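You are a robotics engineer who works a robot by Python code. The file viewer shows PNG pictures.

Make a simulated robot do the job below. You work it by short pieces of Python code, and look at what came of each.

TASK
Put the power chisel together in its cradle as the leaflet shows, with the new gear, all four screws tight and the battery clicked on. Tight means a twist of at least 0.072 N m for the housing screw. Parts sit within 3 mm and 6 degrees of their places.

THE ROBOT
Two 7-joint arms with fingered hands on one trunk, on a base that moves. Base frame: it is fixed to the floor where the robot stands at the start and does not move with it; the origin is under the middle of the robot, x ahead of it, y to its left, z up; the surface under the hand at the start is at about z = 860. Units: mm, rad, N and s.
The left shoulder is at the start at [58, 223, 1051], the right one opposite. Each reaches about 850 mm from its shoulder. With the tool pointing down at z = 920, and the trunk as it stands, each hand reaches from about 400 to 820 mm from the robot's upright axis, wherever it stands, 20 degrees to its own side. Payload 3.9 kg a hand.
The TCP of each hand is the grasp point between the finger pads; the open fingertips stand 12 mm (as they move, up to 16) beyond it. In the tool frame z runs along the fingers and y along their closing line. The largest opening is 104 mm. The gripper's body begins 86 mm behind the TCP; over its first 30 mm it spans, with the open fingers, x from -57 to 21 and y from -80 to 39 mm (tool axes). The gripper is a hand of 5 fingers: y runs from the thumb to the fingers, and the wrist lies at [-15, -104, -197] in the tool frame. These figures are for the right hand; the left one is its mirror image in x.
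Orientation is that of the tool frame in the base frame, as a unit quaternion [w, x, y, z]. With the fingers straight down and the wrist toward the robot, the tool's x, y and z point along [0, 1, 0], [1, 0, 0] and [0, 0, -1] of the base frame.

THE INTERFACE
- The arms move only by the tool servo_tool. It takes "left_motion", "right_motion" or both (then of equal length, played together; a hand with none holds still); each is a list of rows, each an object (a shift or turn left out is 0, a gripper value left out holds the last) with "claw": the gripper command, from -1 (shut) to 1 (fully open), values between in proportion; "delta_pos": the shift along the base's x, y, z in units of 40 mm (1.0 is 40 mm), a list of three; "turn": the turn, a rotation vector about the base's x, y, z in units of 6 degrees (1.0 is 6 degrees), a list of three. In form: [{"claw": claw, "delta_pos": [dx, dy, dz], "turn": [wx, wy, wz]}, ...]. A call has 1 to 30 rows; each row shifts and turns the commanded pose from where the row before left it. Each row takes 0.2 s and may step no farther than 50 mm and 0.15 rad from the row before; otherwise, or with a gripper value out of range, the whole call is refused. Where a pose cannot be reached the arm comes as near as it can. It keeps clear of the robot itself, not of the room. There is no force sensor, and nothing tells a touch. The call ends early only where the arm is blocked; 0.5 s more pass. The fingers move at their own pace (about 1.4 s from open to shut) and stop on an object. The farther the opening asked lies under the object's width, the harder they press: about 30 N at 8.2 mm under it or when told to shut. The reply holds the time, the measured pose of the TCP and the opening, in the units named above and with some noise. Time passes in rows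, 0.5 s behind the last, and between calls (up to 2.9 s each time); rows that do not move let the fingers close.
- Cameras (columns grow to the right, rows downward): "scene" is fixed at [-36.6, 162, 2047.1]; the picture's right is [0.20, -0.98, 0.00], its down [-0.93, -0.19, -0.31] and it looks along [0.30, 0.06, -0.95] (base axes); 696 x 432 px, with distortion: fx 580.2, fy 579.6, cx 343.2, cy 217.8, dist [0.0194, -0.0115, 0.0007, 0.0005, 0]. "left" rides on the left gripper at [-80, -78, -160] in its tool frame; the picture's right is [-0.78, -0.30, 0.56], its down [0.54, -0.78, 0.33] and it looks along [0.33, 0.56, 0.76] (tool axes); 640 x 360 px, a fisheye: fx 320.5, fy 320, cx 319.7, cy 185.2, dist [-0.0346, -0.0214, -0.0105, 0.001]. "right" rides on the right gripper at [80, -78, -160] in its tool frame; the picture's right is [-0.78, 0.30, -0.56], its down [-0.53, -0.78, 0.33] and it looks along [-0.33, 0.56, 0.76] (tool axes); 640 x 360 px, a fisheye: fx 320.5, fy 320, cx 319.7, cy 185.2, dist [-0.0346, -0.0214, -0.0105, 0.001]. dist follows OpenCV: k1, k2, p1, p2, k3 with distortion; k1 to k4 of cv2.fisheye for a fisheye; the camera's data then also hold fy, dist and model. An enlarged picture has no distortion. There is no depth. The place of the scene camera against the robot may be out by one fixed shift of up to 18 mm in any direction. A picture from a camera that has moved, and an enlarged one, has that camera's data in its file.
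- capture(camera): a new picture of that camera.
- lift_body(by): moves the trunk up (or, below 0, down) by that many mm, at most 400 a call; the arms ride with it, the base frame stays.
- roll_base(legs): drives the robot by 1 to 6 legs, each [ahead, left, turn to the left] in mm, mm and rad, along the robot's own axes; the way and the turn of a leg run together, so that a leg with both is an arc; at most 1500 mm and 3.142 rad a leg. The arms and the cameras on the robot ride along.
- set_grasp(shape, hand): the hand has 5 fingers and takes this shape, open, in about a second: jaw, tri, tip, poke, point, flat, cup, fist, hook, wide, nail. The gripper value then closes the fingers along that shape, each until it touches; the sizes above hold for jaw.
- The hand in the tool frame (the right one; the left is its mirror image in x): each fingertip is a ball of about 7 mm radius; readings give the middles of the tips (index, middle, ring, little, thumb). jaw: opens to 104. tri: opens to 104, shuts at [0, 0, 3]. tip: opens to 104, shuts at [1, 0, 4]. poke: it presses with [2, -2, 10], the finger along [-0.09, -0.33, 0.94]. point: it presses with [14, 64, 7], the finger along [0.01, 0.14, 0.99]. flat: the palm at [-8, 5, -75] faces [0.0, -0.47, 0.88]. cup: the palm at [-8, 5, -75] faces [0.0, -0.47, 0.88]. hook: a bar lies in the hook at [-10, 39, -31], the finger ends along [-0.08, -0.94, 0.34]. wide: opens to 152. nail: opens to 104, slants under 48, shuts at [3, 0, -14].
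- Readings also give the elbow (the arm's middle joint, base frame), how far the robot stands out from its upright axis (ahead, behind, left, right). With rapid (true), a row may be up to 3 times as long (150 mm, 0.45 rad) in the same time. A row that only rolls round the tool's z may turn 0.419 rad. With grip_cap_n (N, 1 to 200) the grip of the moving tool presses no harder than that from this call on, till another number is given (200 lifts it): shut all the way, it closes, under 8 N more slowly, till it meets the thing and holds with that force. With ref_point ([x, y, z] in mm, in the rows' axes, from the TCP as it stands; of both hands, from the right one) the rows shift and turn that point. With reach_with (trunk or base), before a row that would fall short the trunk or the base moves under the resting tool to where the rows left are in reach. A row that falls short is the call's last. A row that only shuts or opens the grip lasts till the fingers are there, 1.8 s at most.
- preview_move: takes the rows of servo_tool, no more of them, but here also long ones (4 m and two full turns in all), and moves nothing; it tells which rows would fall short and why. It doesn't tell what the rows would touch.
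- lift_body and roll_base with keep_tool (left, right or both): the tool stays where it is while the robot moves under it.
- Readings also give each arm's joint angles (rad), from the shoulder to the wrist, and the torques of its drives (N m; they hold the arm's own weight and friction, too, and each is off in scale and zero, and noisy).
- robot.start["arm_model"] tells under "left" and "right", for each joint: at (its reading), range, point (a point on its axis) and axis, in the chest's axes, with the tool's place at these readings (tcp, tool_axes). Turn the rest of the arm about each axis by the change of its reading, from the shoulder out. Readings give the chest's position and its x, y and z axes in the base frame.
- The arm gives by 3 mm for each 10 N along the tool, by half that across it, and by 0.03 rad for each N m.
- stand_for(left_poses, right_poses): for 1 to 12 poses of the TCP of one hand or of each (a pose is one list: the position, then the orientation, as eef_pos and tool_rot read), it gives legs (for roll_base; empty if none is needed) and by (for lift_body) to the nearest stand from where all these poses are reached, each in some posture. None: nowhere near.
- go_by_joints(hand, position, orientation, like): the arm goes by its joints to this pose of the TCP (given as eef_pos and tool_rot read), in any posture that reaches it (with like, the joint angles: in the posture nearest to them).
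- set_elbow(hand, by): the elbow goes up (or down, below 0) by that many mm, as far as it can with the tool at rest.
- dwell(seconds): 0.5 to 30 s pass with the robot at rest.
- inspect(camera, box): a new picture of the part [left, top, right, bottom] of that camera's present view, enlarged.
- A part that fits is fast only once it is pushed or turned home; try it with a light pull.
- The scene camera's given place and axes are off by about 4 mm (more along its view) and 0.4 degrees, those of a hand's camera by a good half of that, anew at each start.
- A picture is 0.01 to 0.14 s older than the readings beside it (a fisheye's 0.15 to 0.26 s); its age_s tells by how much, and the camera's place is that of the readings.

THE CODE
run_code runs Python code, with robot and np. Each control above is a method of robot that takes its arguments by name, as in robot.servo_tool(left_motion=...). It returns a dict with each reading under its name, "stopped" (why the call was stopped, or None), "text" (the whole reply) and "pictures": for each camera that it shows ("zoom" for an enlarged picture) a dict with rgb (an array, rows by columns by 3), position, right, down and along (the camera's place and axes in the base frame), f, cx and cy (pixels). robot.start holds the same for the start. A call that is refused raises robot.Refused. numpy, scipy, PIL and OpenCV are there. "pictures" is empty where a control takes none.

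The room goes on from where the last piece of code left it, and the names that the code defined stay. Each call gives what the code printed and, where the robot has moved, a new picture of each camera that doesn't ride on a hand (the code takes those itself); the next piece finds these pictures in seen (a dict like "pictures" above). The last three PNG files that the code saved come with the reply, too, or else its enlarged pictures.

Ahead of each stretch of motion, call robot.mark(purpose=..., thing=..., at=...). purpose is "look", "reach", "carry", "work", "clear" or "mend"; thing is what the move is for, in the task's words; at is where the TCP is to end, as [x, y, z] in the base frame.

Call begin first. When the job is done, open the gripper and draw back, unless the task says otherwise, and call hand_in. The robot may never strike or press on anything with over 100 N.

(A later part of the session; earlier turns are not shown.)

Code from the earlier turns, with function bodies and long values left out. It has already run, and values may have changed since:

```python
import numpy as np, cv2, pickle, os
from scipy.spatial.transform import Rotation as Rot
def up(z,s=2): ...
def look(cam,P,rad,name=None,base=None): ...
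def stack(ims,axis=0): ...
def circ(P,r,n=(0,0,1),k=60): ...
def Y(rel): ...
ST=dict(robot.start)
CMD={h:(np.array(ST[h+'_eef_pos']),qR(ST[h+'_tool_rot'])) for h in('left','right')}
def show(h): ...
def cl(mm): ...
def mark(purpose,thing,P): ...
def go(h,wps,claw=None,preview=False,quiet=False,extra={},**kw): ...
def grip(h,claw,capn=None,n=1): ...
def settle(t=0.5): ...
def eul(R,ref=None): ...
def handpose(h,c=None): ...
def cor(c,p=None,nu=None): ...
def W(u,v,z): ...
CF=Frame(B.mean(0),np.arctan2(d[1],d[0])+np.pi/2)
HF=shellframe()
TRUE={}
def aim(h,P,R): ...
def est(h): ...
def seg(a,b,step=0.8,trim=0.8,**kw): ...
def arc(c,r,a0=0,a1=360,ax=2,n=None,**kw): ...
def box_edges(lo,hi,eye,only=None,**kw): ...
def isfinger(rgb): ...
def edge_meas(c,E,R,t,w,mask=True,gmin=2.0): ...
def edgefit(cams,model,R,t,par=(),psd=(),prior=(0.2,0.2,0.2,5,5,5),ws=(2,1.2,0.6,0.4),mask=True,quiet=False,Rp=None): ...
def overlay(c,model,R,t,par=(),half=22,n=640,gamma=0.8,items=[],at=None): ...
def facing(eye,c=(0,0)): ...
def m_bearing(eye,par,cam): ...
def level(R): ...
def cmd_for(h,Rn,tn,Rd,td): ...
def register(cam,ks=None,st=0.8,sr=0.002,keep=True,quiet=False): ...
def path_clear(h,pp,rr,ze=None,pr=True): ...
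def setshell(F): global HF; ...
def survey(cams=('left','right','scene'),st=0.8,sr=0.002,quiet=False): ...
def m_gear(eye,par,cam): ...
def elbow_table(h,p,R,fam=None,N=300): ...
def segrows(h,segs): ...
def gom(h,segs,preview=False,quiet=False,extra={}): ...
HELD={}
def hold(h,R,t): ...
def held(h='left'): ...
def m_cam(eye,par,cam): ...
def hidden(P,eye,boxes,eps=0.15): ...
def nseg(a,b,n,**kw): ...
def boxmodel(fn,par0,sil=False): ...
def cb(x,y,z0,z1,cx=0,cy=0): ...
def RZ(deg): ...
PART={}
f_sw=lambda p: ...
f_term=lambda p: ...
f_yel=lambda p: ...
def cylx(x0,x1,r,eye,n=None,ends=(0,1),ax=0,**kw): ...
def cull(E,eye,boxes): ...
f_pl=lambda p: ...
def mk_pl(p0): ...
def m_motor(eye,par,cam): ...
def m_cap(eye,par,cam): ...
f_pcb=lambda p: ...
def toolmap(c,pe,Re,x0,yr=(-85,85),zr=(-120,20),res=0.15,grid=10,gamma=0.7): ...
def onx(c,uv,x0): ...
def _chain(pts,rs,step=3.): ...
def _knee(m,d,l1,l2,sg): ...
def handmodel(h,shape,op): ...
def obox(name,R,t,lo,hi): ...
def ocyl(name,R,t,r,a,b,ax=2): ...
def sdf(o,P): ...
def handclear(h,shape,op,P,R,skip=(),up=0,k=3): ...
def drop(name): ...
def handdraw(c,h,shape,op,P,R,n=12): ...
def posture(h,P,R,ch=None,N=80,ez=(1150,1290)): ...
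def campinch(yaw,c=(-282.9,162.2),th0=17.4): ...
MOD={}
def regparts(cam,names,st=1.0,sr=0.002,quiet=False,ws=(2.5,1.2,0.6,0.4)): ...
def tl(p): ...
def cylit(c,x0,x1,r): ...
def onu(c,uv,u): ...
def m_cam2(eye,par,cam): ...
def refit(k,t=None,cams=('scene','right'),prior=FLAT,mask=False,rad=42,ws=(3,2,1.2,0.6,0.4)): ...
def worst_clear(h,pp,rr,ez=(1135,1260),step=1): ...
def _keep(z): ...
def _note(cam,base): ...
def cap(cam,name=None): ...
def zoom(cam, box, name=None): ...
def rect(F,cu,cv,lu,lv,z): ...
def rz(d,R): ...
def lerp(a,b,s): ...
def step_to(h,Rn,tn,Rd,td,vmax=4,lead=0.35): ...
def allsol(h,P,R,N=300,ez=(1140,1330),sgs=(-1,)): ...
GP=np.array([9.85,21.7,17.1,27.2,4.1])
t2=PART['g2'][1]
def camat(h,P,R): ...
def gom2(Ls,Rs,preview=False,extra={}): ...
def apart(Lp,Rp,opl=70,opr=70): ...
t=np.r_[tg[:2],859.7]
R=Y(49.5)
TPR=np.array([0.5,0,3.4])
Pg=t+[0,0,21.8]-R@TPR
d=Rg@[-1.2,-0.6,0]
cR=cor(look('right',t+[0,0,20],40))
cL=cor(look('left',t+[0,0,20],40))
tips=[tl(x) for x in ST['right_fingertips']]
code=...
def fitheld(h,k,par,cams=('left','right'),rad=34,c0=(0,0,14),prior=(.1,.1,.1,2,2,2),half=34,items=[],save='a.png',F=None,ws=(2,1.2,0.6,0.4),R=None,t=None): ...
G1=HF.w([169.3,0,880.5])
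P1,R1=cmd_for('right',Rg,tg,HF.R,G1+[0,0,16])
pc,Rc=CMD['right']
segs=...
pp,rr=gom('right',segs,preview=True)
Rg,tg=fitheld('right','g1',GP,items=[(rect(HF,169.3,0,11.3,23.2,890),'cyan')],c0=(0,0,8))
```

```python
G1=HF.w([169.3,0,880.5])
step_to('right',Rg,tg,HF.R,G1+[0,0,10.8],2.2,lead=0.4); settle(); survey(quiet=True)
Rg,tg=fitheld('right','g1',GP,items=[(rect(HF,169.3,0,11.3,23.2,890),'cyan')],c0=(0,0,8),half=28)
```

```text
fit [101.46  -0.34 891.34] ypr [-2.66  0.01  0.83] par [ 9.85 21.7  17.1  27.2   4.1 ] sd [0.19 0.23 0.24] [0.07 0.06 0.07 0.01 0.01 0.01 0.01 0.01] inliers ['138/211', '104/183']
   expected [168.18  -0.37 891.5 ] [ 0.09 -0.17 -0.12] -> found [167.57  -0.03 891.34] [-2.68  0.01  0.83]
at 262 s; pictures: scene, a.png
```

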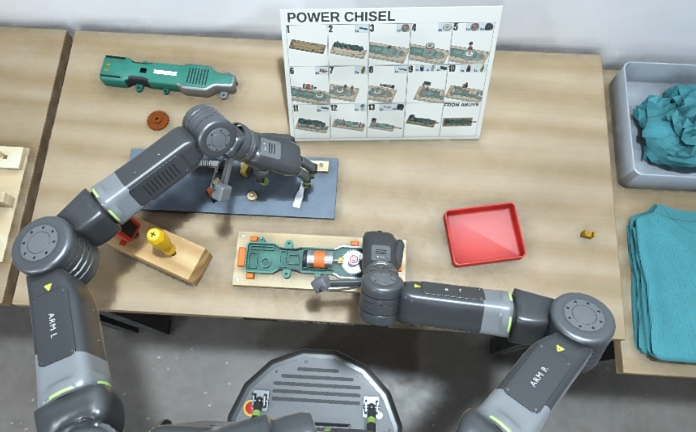

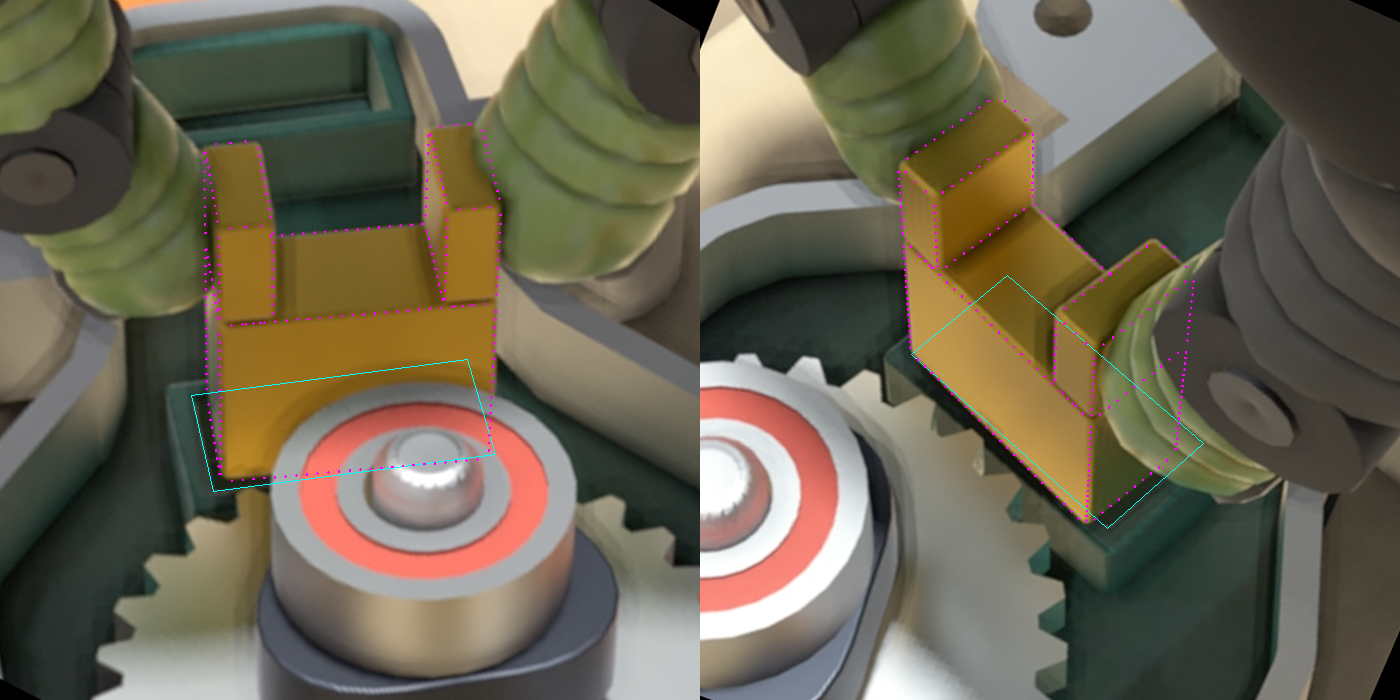

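```python
step_to('right',rz(0.6,Rg),tg,HF.R,G1+[0,0,10.2],1.5,lead=0.5); settle(); survey(quiet=True); show('right')
Rg,tg=fitheld('right','g1',GP,items=[(rect(HF,169.3,0,11.3,23.2,890),'cyan')],c0=(0,0,8),half=28)
```

```text
right t 263.0 uvz [105.81   0.75 917.1 ] yaw -0.11 err [ 0.75 -0.8   0.16] [-0.08 -0.29 -0.24] open 16.4 tip stopped None
   q [ 1.09  0.79 -1.57  2.25  0.43 -1.46  1.53] tau [10.58  2.58  5.72  2.47 -0.9   0.07  0.22] elbow [ 421. -153. 1140.]
   tips [[1.3, 15.4, 3.7], [-7.9, -2.0, -59.8], [-24.8, -4.9, -65.9], [-37.3, -5.3, -69.8], [1.6, -17.3, 3.3]]
fit [104.02   0.25 890.69] ypr [-0.53 -0.4   0.04] par [ 9.85 21.7  17.1  27.2   4.1 ] sd [0.22 0.31 0.23] [0.1  0.07 0.07 0.01 0.01 0.01 0.01 0.01] inliers ['117/196', '98/181']
   expected [170.01   0.59 890.64] [-0.31 -0.1   0.15] -> found [170.15   0.56 890.69] [-0.56 -0.4   0.04]
at 263 s; pictures: scene, a.png
```

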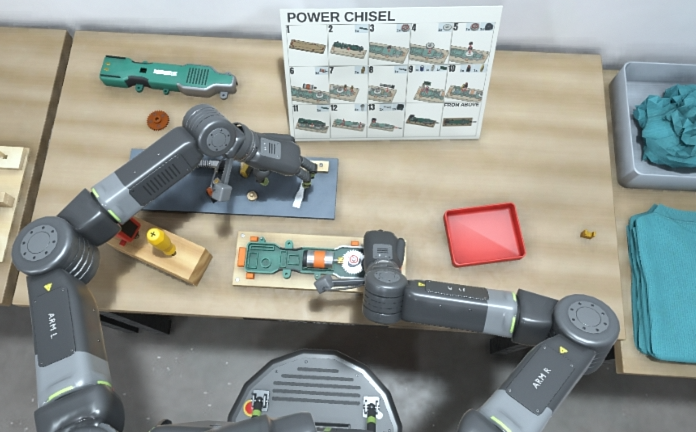

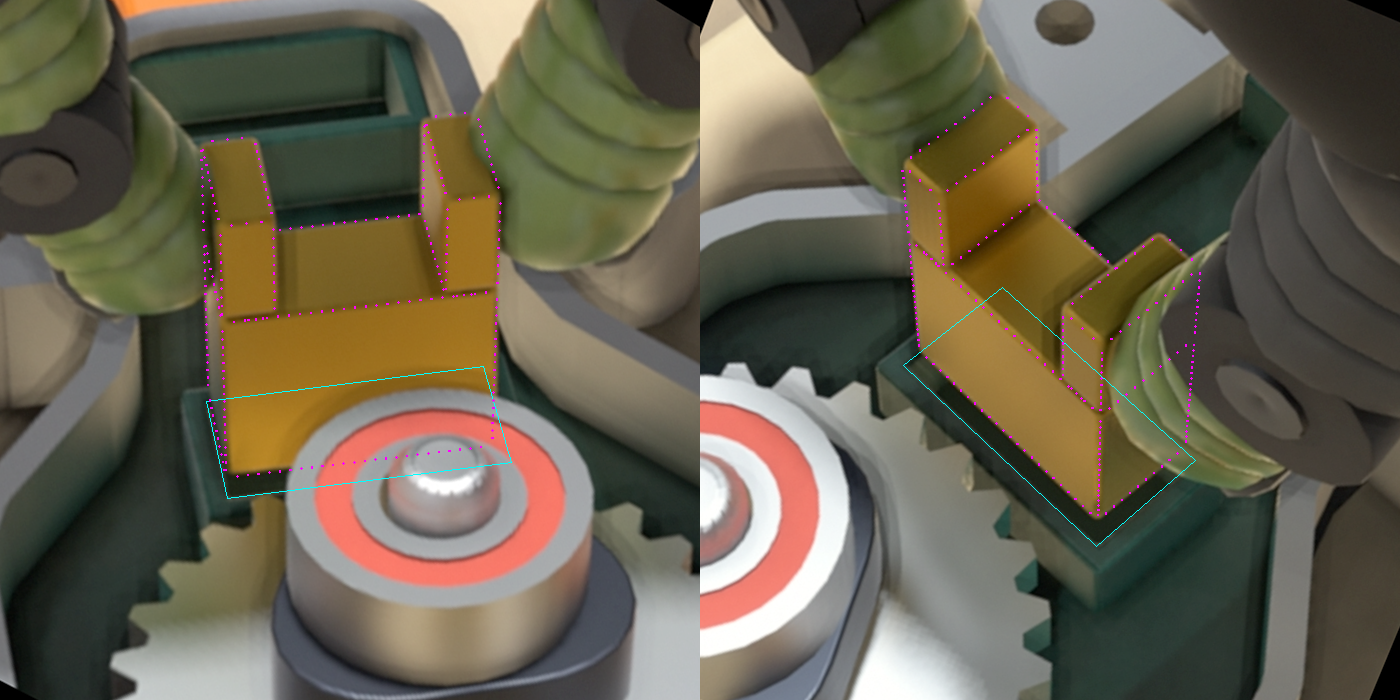

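```python
hold('right',Rg,tg); pc,Rc=CMD['right']; d=HF.R@[-0.55,-0.4,0]
gom('right',[([(pc+d,Rc)],dict(n=1)),([(pc+d+[0,0,-2.8],Rc)],dict(n=2))],quiet=True); settle(); survey(quiet=True); show('right')
Rg,tg=fitheld('right','g1',GP,items=[(rect(HF,169.3,0,11.3,23.2,890),'cyan')],c0=(0,0,8),half=28)
```

```text
right t 264.3 uvz [104.17   1.29 915.3 ] yaw -0.11 err [-0.34  0.14  1.16] [-0.08 -0.29 -0.24] open 16.3 tip stopped None
   q [ 1.08  0.79 -1.58  2.24  0.42 -1.46  1.54] tau [10.99  3.19  5.96  2.49 -0.91 -0.04  0.06] elbow [ 420. -152. 1137.]
   tips [[0.2, 14.6, 3.7], [-7.9, -2.0, -59.8], [-24.8, -4.9, -65.9], [-37.3, -5.3, -69.8], [1.6, -17.3, 3.3]]
fit [103.69   0.17 887.57] ypr [-0.63  0.57  0.86] par [ 9.85 21.7  17.1  27.2   4.1 ] sd [0.18 0.21 0.21] [0.07 0.05 0.07 0.01 0.01 0.01 0.01 0.01] inliers ['131/221', '132/197']
   expected [169.86   0.43 887.88] [-0.57 -0.45  0.07] -> found [169.83   0.46 887.57] [-0.65  0.57  0.86]
at 264 s; pictures: scene, a.png
```

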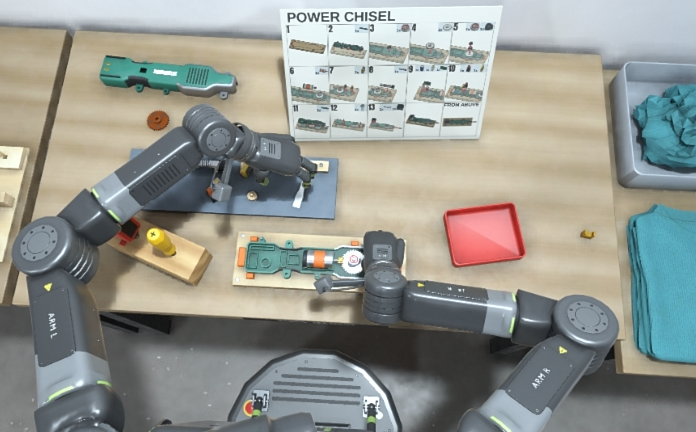

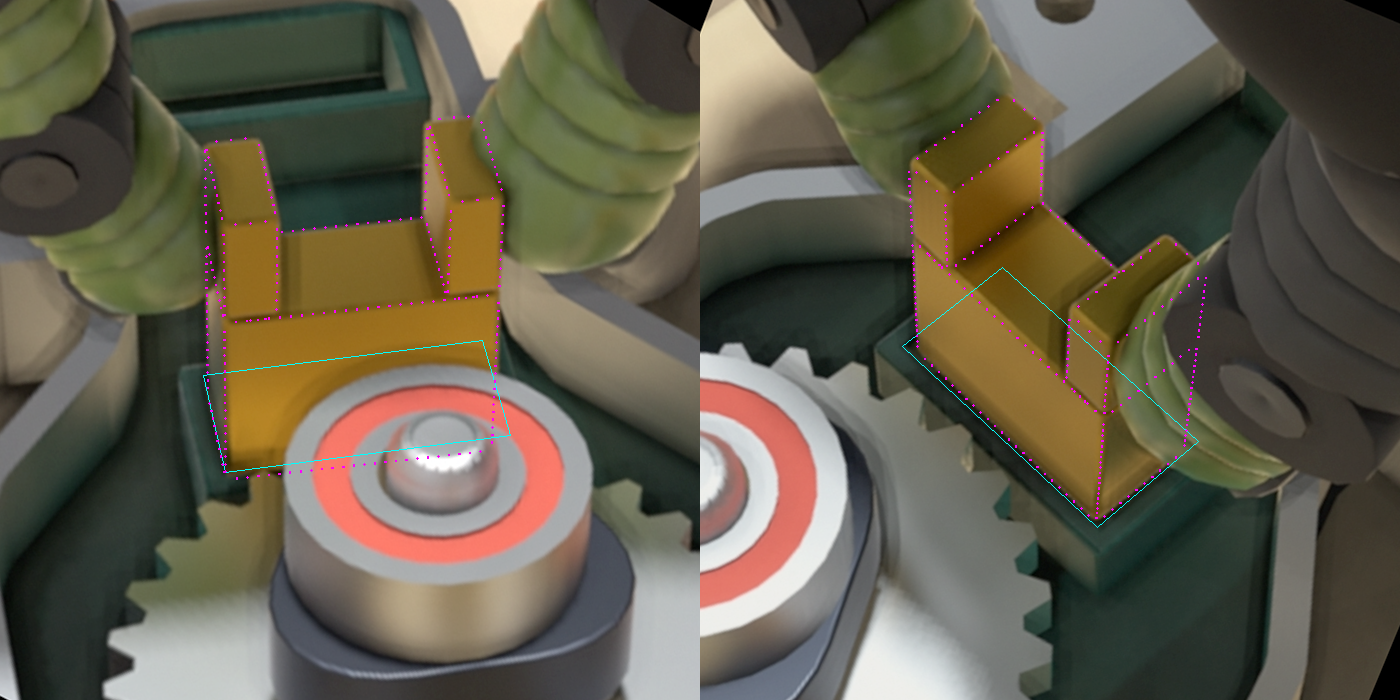

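```python
pc,Rc=CMD['right']; d=HF.R@[-0.4,-0.3,-5.8]
go('right',[(pc+d,Rc)],vmax=3,quiet=True)
mark('clear','first brass guide',CMD['right'][0]+[0,0,40])
grip('right',cl(31)); settle(); survey(quiet=True)
Rg,tg=fitheld('right','g1',GP,items=[(rect(HF,169.3,0,11.3,23.2,890),'cyan')],c0=(0,0,14),half=28,R=HF.R,t=HF.w([169.3,0,880.5]))
PART['g1']=(Rg,tg,GP); obox('g1',Rg,tg,*cb(10,22,0,27.2))
cs=cor(look('scene',t2+[0,0,12],30)); R2,t2,_=edgefit([cs],MOD['g2'],PART['g2'][0],PART['g2'][1],GP,psd=[.01]*5,prior=(1e-4,1e-4,.3,8,8,.05),ws=(4,2,1.2,.6,.4)); PART['g2']=(R2,t2,GP)
overlay(cs,MOD['g2'],R2,t2,GP,half=24,n=500,at=t2+[0,0,12]).save('b.png')
R=Y(eul(R2)[0]-180); Pg=t2+[0,0,22]-R@TPR; pc,Rc=CMD['right']; P1,R1=aim('right',Pg+[0,0,24],R)
wps=[(pc+[0,0,24],Rc),(W(170,10,948),Y(-14)),(W(480,80,950),Y(-88)),(P1+[0,0,12],R1),(P1,R1)]
pp,rr=go('right',wps,preview=True,wmax=0.14); o=path_clear('right',pp,rr); print(CF.l(pp).round(0))
```

```text
right t 267.0 uvz [105.07   0.55 908.9 ] yaw -0.11 err [ 0.96 -0.29  0.56] [-0.08 -0.29 -0.24] open 28.3 tip stopped None
   q [ 1.07  0.79 -1.58  2.23  0.41 -1.45  1.54] tau [10.37  2.71  5.64  2.53 -0.89  0.09  0.14] elbow [ 417. -154. 1139.]
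   tips [[-1.2, 22.6, 5.8], [-8.9, -3.8, -47.5], [-25.5, -6.0, -56.4], [-37.6, -7.9, -62.8], [0.3, -24.3, 3.7]]
fit [103.79   0.1  881.35] ypr [ 0.22 -0.58 -0.43] par [ 9.85 21.7  17.1  27.2   4.1 ] sd [0.2  0.22 0.23] [0.07 0.07 0.07 0.01 0.01 0.01 0.01 0.01] inliers ['138/253', '140/248']
   expected [169.3   0.  880.5] [0. 0. 0.] -> found [169.93   0.41 881.35] [ 0.21 -0.58 -0.43]
fit [556.83  92.44 859.65] ypr [79.7 -0.  -0. ] par [ 9.85 21.7  17.1  27.2   4.1 ] sd [0.01 0.01 0.26] [0.04 0.04 0.05 0.01 0.01 0.01 0.01 0.01] inliers ['227/275']
16 rows: every row is in reach
right fingertips at the last pose, as now bent (base frame): [[391.0, -285.0, 905.0], [384.0, -258.0, 957.0], [367.0, -254.0, 965.0], [355.0, -253.0, 972.0], [393.0, -238.0, 907.0]]
clr [239. 246. 254. 256. 257. 257. 257. 257. 257. 261. 269. 256. 245. 244. 250. 252. 247.] 
margin [0.28 0.25 0.23 0.23 0.24 0.27 0.32 0.36 0.35 0.34 0.32 0.31 0.3  0.31 0.36 0.39 0.42] 
elbow z [1133. 1141. 1149. 1158. 1164. 1170. 1175. 1180. 1183. 1186. 1187. 1188. 1188. 1188. 1185. 1178. 1173.] 
q end [ 1.11  1.02 -1.31  1.18  0.79 -1.59  1.95]
[[104.   1. 908.]
 [104.   1. 927.]
 [125.   4. 943.]
 [161.   9. 948.]
 [196.  15. 948.]
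 [230.  22. 949.]
 [264.  29. 949.]
 [298.  38. 949.]
 [332.  46. 950.]
 [366.  55. 950.]
 [399.  63. 950.]
 [433.  71. 950.]
 [467.  78. 950.]
 [502.  84. 948.]
 [536.  89. 938.]
 [556.  92. 922.]
 [556.  92. 909.]]
at 268 s; pictures: scene, a.png, b.png
```

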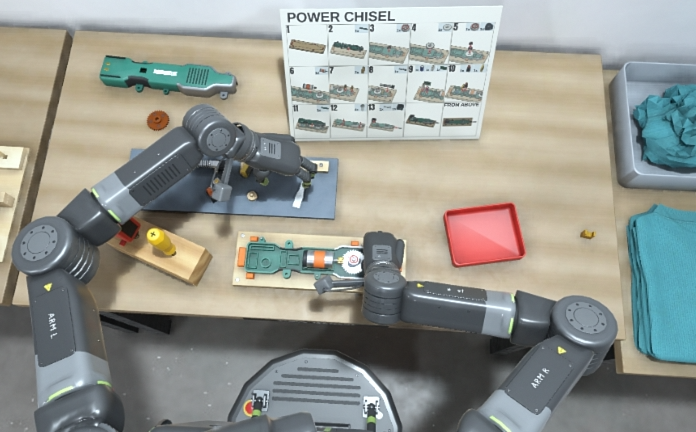

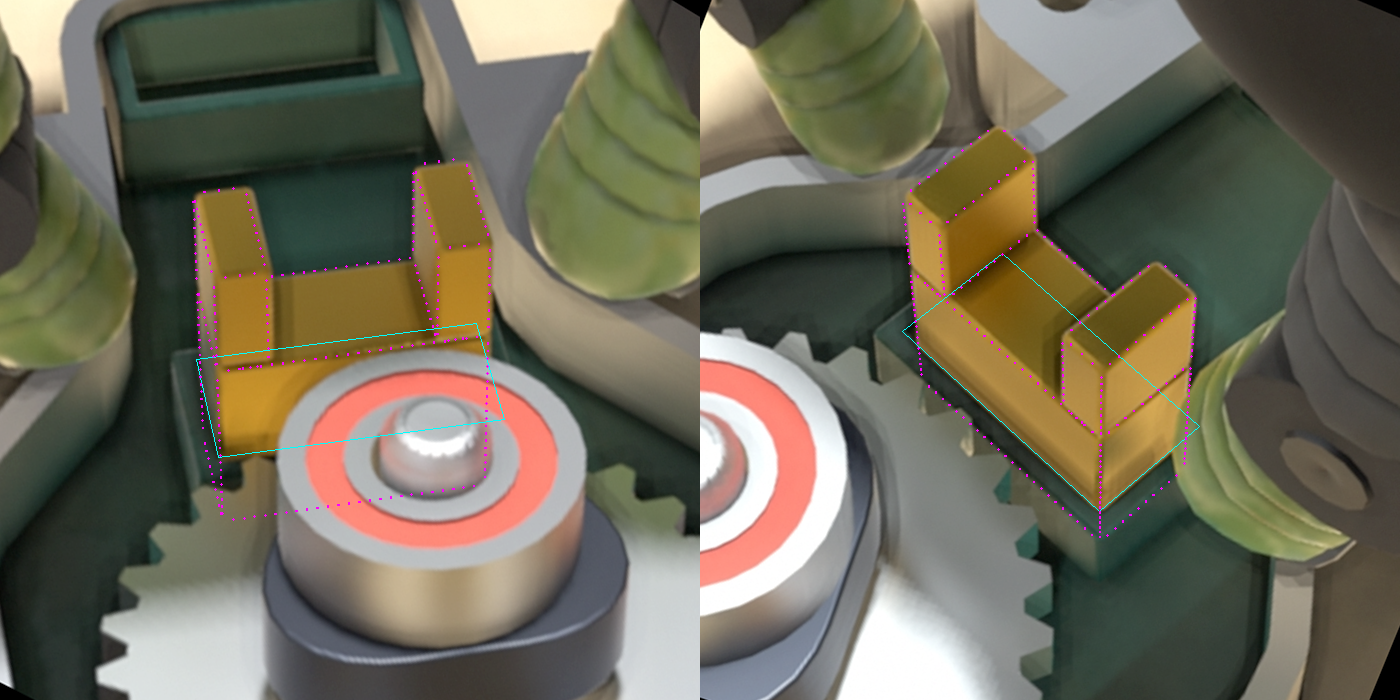

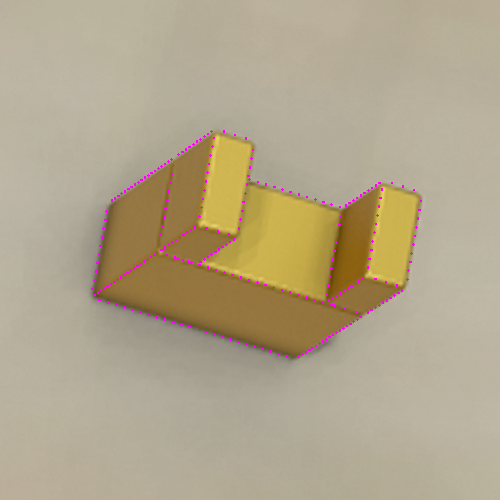

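```python
mark('reach','second brass guide',Pg)
go('right',wps,wmax=0.14,claw=(cl(35),0.2,0.6)); settle()
cs=cap('right'); up(cs,2).save('b.png')
PART['g2']=(rz(180,R2),t2,GP); regparts('right',['g2'],st=1.2,sr=0.0015)
pe,Re=est('right'); cR=cor(look('right',t2+[0,0,25],50)); cS=cor(look('scene',t2+[0,0,25],50))
tips=[tl(x) for x in ST['right_fingertips']]; print([(PART['g2'][0].T@(tips[i]-t2)).round(1) for i in(0,4)])
stack([overlay(c,MOD['g2'],R2,t2,GP,half=46,n=700,at=t2+[0,0,25],items=[(circ(tips[i],7,c['position']-tips[i]),'red') for i in(0,4)]) for c in(cR,cS)],1).save('a.png')
```

```text
right t 271.3 uvz [557.53  89.63 908.8 ] yaw -99.97 err [ 1.57 -2.45 -0.52] [0.07 0.11 0.15] open 30.5 tip stopped None
   q [ 1.13  1.04 -1.34  1.19  0.81 -1.58  1.96] tau [12.22  6.54  5.89  0.55 -0.88 -0.18  0.05] elbow [ 476. -202. 1177.]
   tips [[-0.7, 23.6, 4.9], [-8.4, -3.3, -47.3], [-24.3, -7.0, -55.1], [-36.2, -7.7, -62.1], [0.2, -24.3, 2.5]]
  right true [559.89  91.68 908.99] yaw -100.08 true-cmd [ 3.93 -0.4  -0.33] g2 192/265
[array([ 0.8, 26.7, 44.4]), array([  0.1, -21.2,  46.9])]
at 272 s; pictures: scene, b.png, a.png
```

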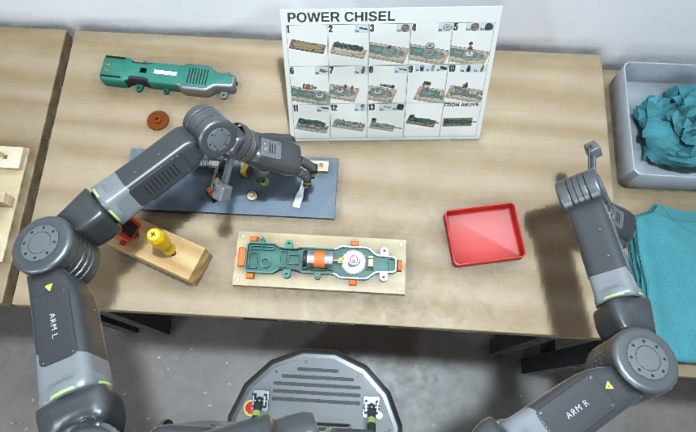

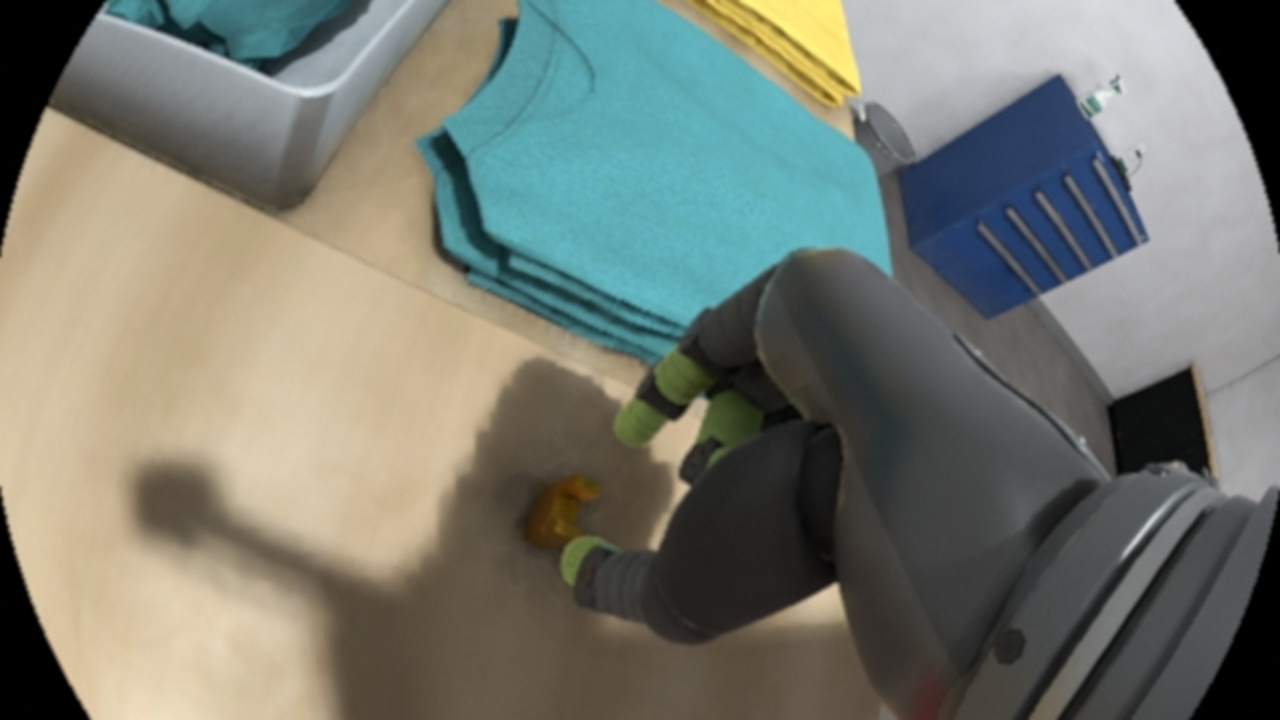

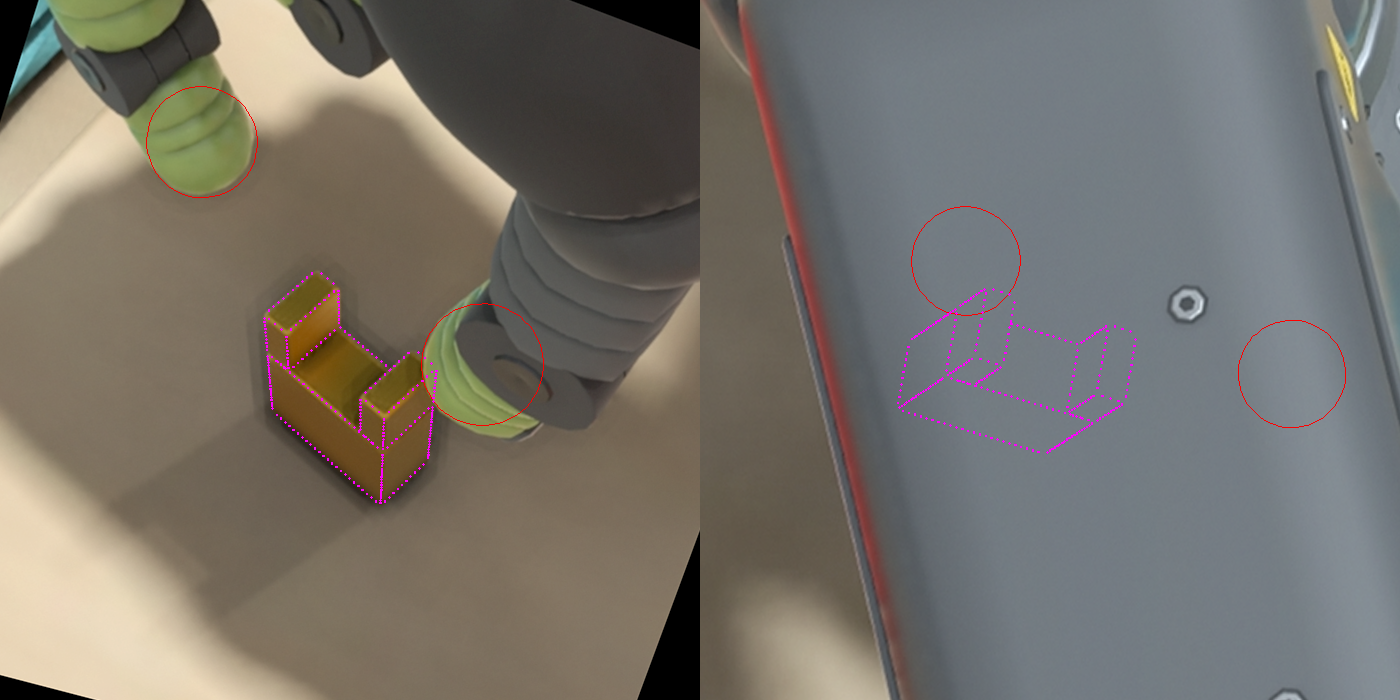

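```python
Rg=PART['g2'][0]; pc,Rc=CMD['right']; d=Rg@[-0.4,-2.3,0]
go('right',[(pc+d+[0,0,-8],Rc),(pc+d+[0,0,-23.7],Rc)],vmax=9,quiet=True); settle()
regparts('right',['g2'],st=1.0,sr=0.0015); survey(('left',),quiet=True)
pe,Re=est('right'); cR=cor(look('right',t2+[0,0,20],40)); cL=cor(look('left',t2+[0,0,20],40))
tips=[tl(x) for x in ST['right_fingertips']]; print([(Rg.T@(tips[i]-t2)).round(1) for i in(0,4)])
stack([overlay(c,MOD['g2'],R2,t2,GP,half=36,n=700,at=t2+[0,0,20],items=[(circ(tips[i],7,c['position']-tips[i]),'red') for i in(0,4)]) for c in(cR,cL)],1).save('a.png')
```

```text
right true [555.99  92.4  886.38] yaw -100.08 true-cmd [ 2.22 -0.49  0.76] g2 196/274
[array([ 0.8, 22.8, 21.8]), array([  0.1, -25.1,  24.3])]
at 274 s; pictures: scene, a.png
```

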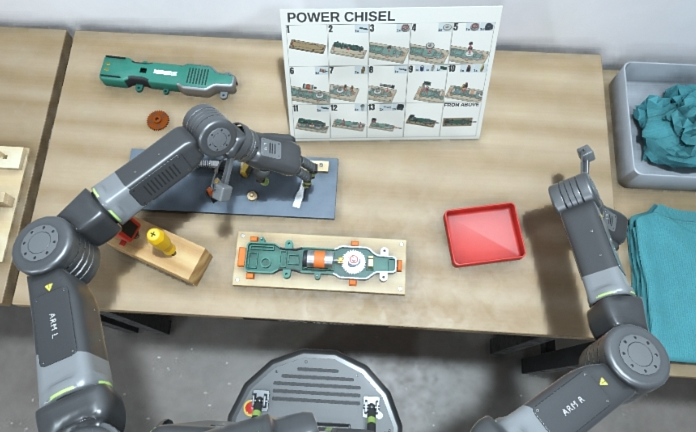

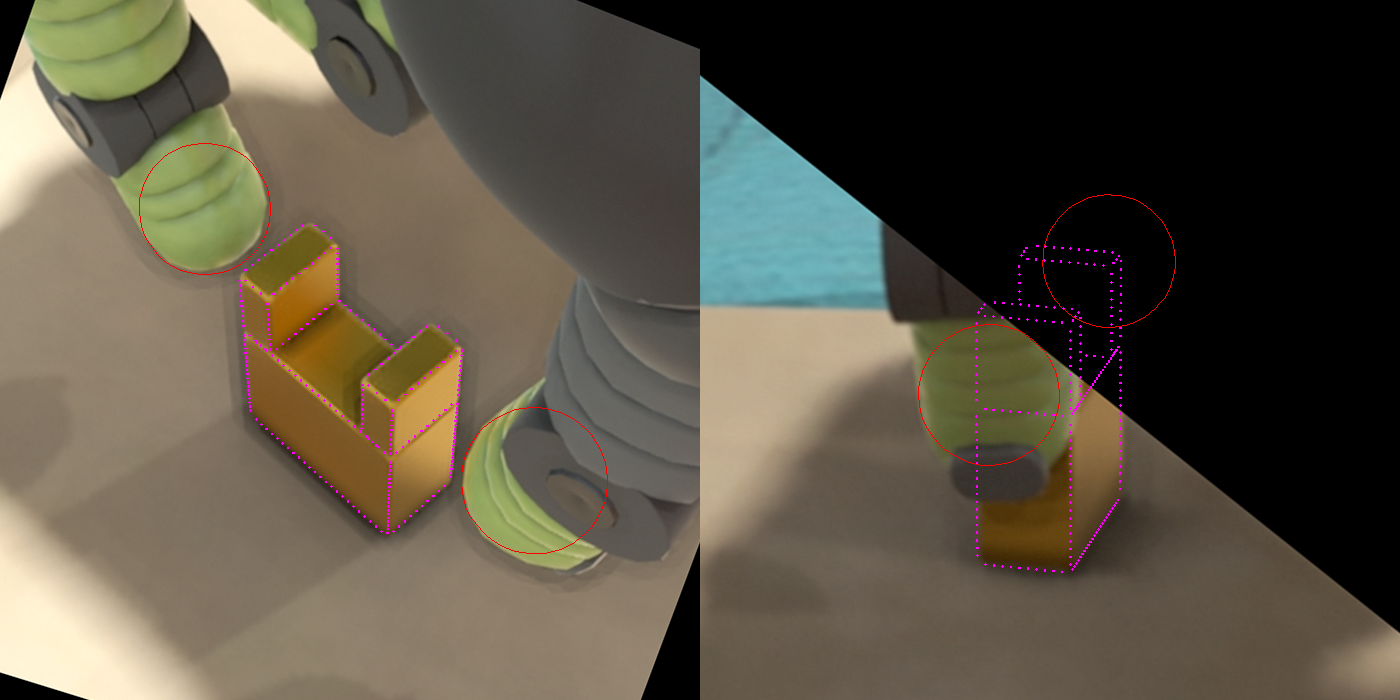

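```python
pc,Rc=CMD['right']; d=Rg@[-0.2,0.6,-0.7]
go('right',[(pc+d,Rc)],n=2,claw=cl(27),quiet=True)
grip('right',-1,6); settle(0.5); show('right')
pe,Re=est('right'); cR=cor(look('right',t2+[0,0,20],40)); b=cap('right'); TRUE['right']=(TRUE['right'][0],TRUE['right'][1])
# pose of the guide against the hand, straight from the hand's own camera
ph,Rh=handpose('right',cor(b,p=np.zeros(6)))
Ra,ta,_=edgefit([cR],MOD['g2'],Rg,t2,GP,psd=[.01]*5,prior=(.03,.03,.1,2,2,1)); HELD['right']=(Rh.T@Ra,Rh.T@(ta-ph)); print('in hand',HELD['right'][1])
overlay(cR,MOD['g2'],Ra,ta,GP,half=36,n=600,at=t2+[0,0,20]).save('b.png')
if ST['right_opening']>14:
    TRUE['right']=(CF.R@[1.0,-0.8,-0.3],np.eye(3)); Rg,tg=held('right'); G2=HF.w([213.4,0,881])
    P1,R1=cmd_for('right',Rg,tg,HF.R,G2+[0,0,15]); pc,Rc=CMD['right']
    segs=[([(pc+[0,0,22],Rc),(lerp(pc,P1,0.15)*[1,1,0]+[0,0,942],rz(12,Rc)),(lerp(pc,P1,0.92)*[1,1,0]+[0,0,938],rz(-7,R1)),(P1,R1)],dict(vmax=30,wmax=0.13))]
    pp,rr=gom('right',segs,preview=True); print([handclear('right','tip',22,p,r_,k=1)[0][0] for p,r_ in zip(pp,rr)])
    mark('carry','second brass guide',P1-[0,0,15]); gom('right',segs); settle(); survey()
    Rg,tg=fitheld('right','g2',GP,items=[(rect(HF,213.4,0,11.3,23.2,890),'cyan')],c0=(0,0,8))
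```

```text
right t 276.0 uvz [554.33  92.72 886.5 ] yaw -99.97 err [-0.06 -0.26  1.58] [0.07 0.11 0.15] open 19.1 tip stopped None
   q [ 1.09  1.   -1.34  1.15  0.8  -1.54  1.98] tau [12.23  7.19  5.52  0.56 -0.9  -0.28  0.19] elbow [ 465. -197. 1170.]
   tips [[0.1, 16.1, 3.7], [-8.6, -4.6, -50.1], [-25.2, -6.8, -58.9], [-35.5, -9.0, -64.5], [-0.5, -17.4, 3.1]]
right t 276.5 uvz [554.23  92.73 886.5 ] yaw -99.97 err [-0.16 -0.25  1.58] [0.07 0.11 0.15] open 18.3 tip stopped None
   q [ 1.09  1.   -1.34  1.15  0.8  -1.54  1.98] tau [12.1   7.14  5.18  0.37 -0.8  -0.26  0.15] elbow [ 465. -197. 1170.]
   tips [[0.1, 16.1, 3.7], [-8.1, -3.9, -56.0], [-25.3, -6.7, -63.5], [-36.5, -6.5, -69.1], [0.0, -16.2, 3.1]]
fit [556.7   92.23 859.57] ypr [-100.68   -0.12   -0.81] par [ 9.85 21.7  17.1  27.2   4.1 ] sd [0.26 0.26 0.28] [0.23 0.28 0.59 0.01 0.01 0.01 0.01 0.01] inliers ['134/199']
in hand [-0.89  0.83 25.75]
17 rows: every row is in reach
[346.3, 353.2, 352.8, 337.2, 316.8, 297.0, 279.5, 262.3, 236.7, 213.9, 189.4, 162.7, 136.1, 110.0, 84.9, 60.4, 40.4, 30.2]
right t 281.2 uvz [144.24  -0.3  921.8 ] yaw 0.79 err [-1.33  0.22 -0.24] [-0.17  0.04  0.09] open 18.2 tip stopped None
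   q [ 1.07  0.93 -1.54  2.29  0.45 -1.38  1.46] tau [ 9.72  4.24  5.44  1.93 -0.99  0.26  0.11] elbow [ 453. -180. 1153.]
   tips [[0.1, 16.1, 3.7], [-8.0, -1.8, -58.7], [-24.9, -4.3, -66.3], [-36.8, -5.7, -71.2], [0.0, -16.2, 3.1]]
  left true [-73.26 135.64 984.83] yaw -85.18 true-cmd [ 1.74  0.64 -0.17] boltBL 0.10 boltFL 0.08 cHn 0.05 cHf 0.06 cFn 0.03 cFf 0.04
  right true [145.4   -0.76 920.4 ] yaw 0.67 true-cmd [-0.17 -0.25 -1.64] cHf 0.01 cFn 0.00 cFf 0.02
  shell [-66.13  -0.35] 0.050 deg cHn 0.07 cHf 0.03 cFn 0.06 cFf 0.01
fit [145.91  -0.21 895.45] ypr [ 0.81 -0.85  0.08] par [ 9.85 21.7  17.1  27.2   4.1 ] sd [0.17 0.3  0.25] [0.1  0.05 0.06 0.01 0.01 0.01 0.01 0.01] inliers ['146/207', '99/163']
   expected [212.33   0.47 894.65] [-0.04  0.03 -0.09] -> found [212.04  -0.05 895.45] [ 0.76 -0.85  0.08]
at 282 s; pictures: scene, b.png, a.png
```

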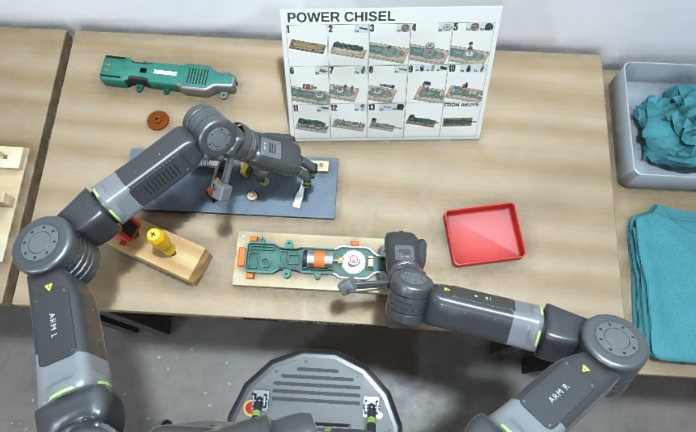

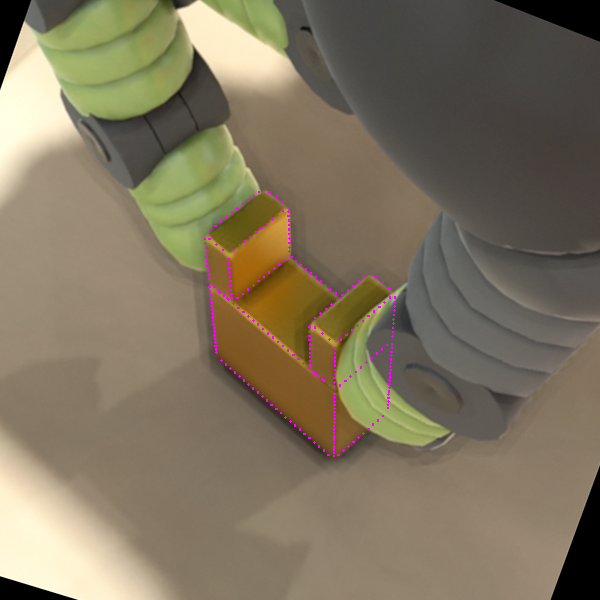

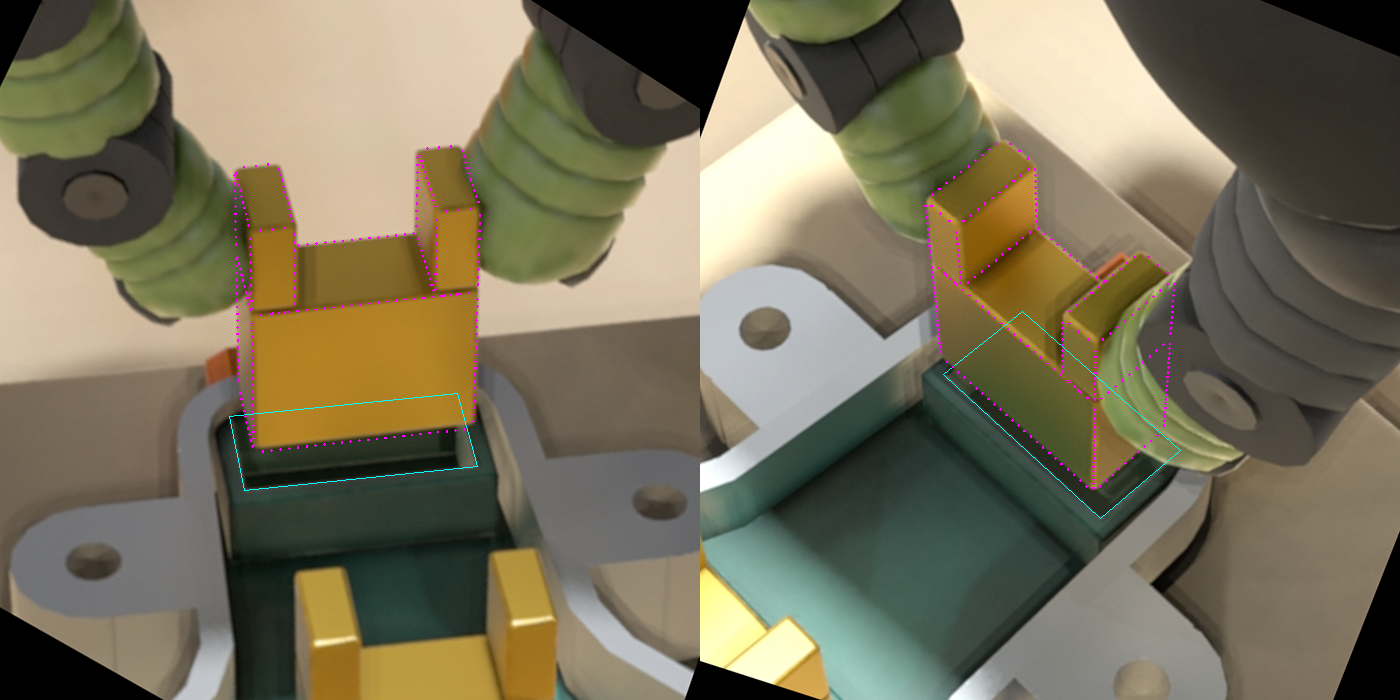

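```python
code='''
def nudge(h,Rn,tn,Rd,td,dz,gain=0.65,rg=0.6,vz=2.0):
    """takes out most of the sideways and angular error, then goes down by dz"""
    hold(h,Rn,tn); rv=Rot.from_matrix(Rd@Rn.T).as_rotvec(); a=np.degrees(np.linalg.norm(rv)); g=rg if a<3 else 1-3*(1-rg)/a
    e=np.asarray(td)-tn; e[2]=0; n=np.linalg.norm(e); e*=gain if n<1.5 else 1-1.5*(1-gain)/n
    P1,R1=cmd_for(h,Rn,tn,Rot.from_rotvec(g*rv).as_matrix()@Rn,tn+e); segs=[([(P1-[0,0,0.25*dz if dz>3.2 else 0],R1)],dict(n=1 if a<5 else 2))]
    if dz>0: segs.append(([(P1-[0,0,dz],R1)],dict(n=max(1,int(round(dz/vz*(0.75 if dz>3.2 else 1)))),ease=False)))
    gom(h,segs,quiet=True); settle(); survey(quiet=True)
'''
exec(code); open('lib.py','a').write(code)
it=[(rect(HF,213.4,0,11.3,23.2,890),'cyan')]; G2=HF.w([213.4,0,881])
nudge('right',Rg,tg,HF.R,G2,tg[2]-891.0)
Rg,tg=fitheld('right','g2',GP,items=it,c0=(0,0,8),half=28,save='b.png'); e=HF.l(tg)-[213.4,0,0]
if np.abs(e[:2]).max()<1.0 and abs(eul(Rg,HF.R)[0])<2.5:
    nudge('right',Rg,tg,HF.R,G2,tg[2]-887.9); Rg,tg=fitheld('right','g2',GP,items=it,c0=(0,0,8),half=28)
```

```text
fit [146.86   0.09 891.61] ypr [ 0.65 -0.51  0.07] par [ 9.85 21.7  17.1  27.2   4.1 ] sd [0.17 0.34 0.27] [0.12 0.05 0.07 0.01 0.01 0.01 0.01 0.01] inliers ['131/210', '91/147']
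   expected [212.94   0.25 891.61] [ 0.24 -0.35  0.03] -> found [212.99   0.26 891.61] [ 0.6  -0.51  0.07]
fit [148.65   0.06 889.25] ypr [ 0.98 -4.32 -0.28] par [ 9.85 21.7  17.1  27.2   4.1 ] sd [0.17 0.27 0.27] [0.09 0.06 0.08 0.01 0.01 0.01 0.01 0.01] inliers ['135/207', '94/174']
   expected [213.07   0.2  889.11] [ 0.56 -0.07  0.15] -> found [214.79   0.23 889.25] [ 0.94 -4.32 -0.28]
at 284 s; pictures: scene, b.png, a.png
```

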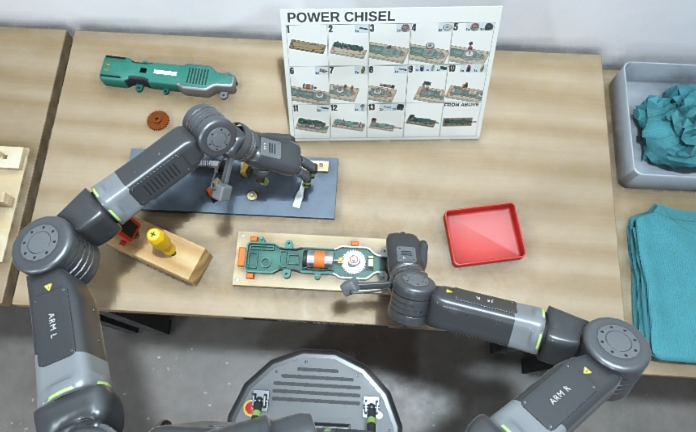

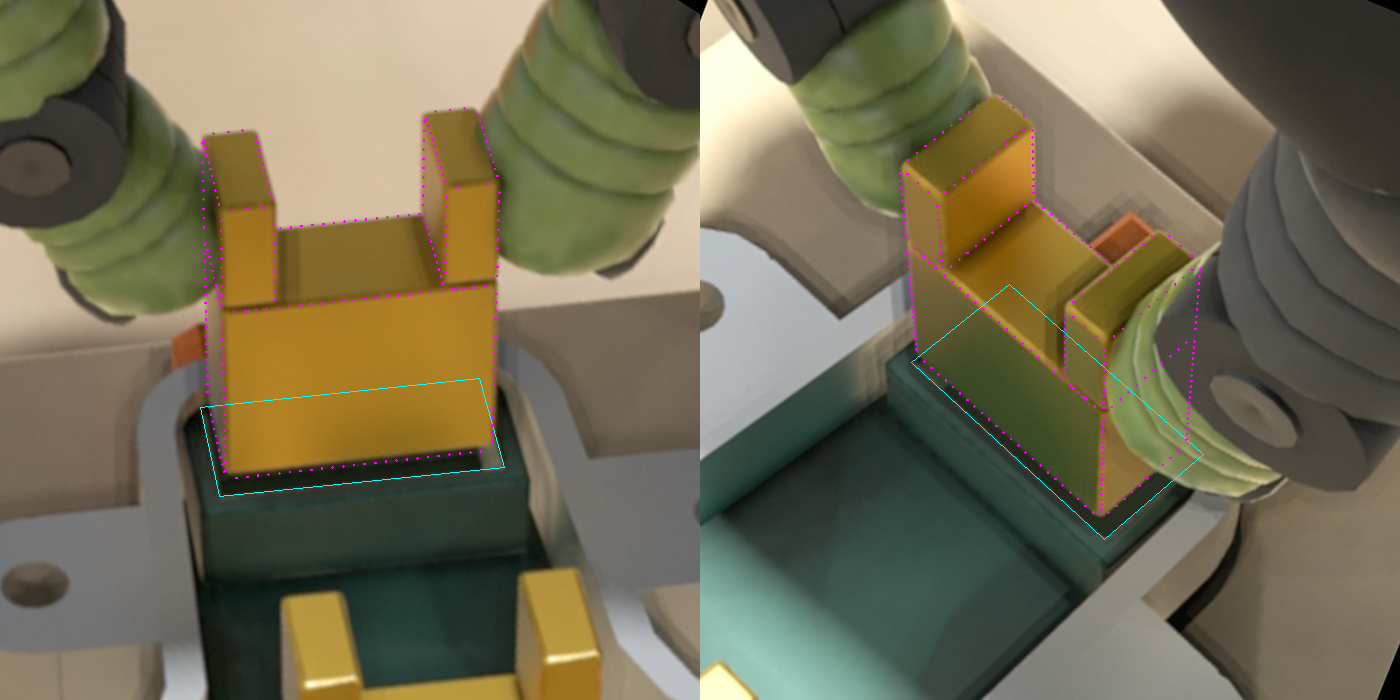

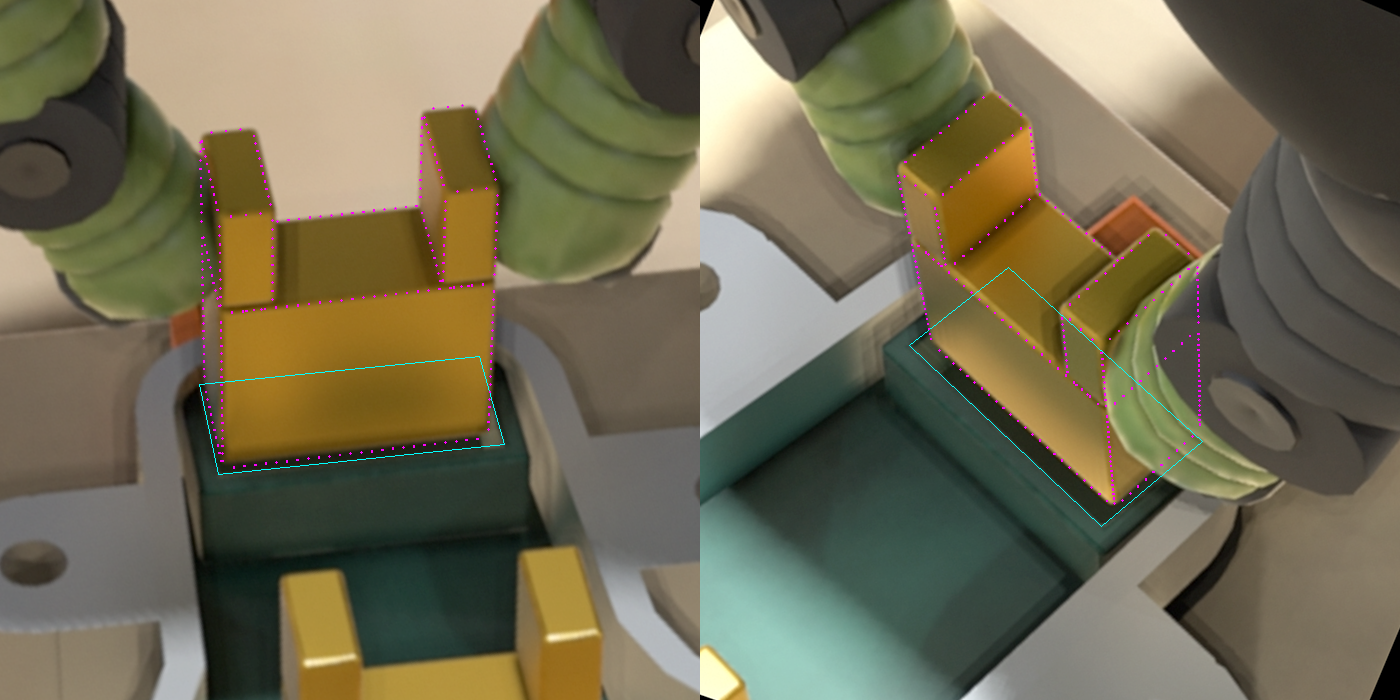

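```python
hold('right',Rg,tg); tt=HF.w([213.2,0.05,890.7]); P1,R1=cmd_for('right',Rg,tg,Rot.from_rotvec(0.9*Rot.from_matrix(HF.R@Rg.T).as_rotvec()).as_matrix()@Rg,tt); pc,Rc=CMD['right']
mark('mend','second brass guide',P1-[0,0,9])
gom('right',[([(pc+[0,0,1.6],Rc)],dict(n=1)),([(P1,R1)],dict(n=2))],quiet=True); settle(); survey(quiet=True)
Rg,tg=fitheld('right','g2',GP,items=it,c0=(0,0,8),half=22)
```

```text
fit [146.7    0.3  891.02] ypr [-0.04  3.26  0.32] par [ 9.85 21.7  17.1  27.2   4.1 ] sd [0.16 0.29 0.27] [0.1  0.05 0.06 0.01 0.01 0.01 0.01 0.01] inliers ['138/214', '90/134']
   expected [214.33   0.55 891.13] [-0.01 -0.53  0.08] -> found [212.84   0.47 891.02] [-0.09  3.26  0.32]
at 286 s; pictures: scene, a.png
```

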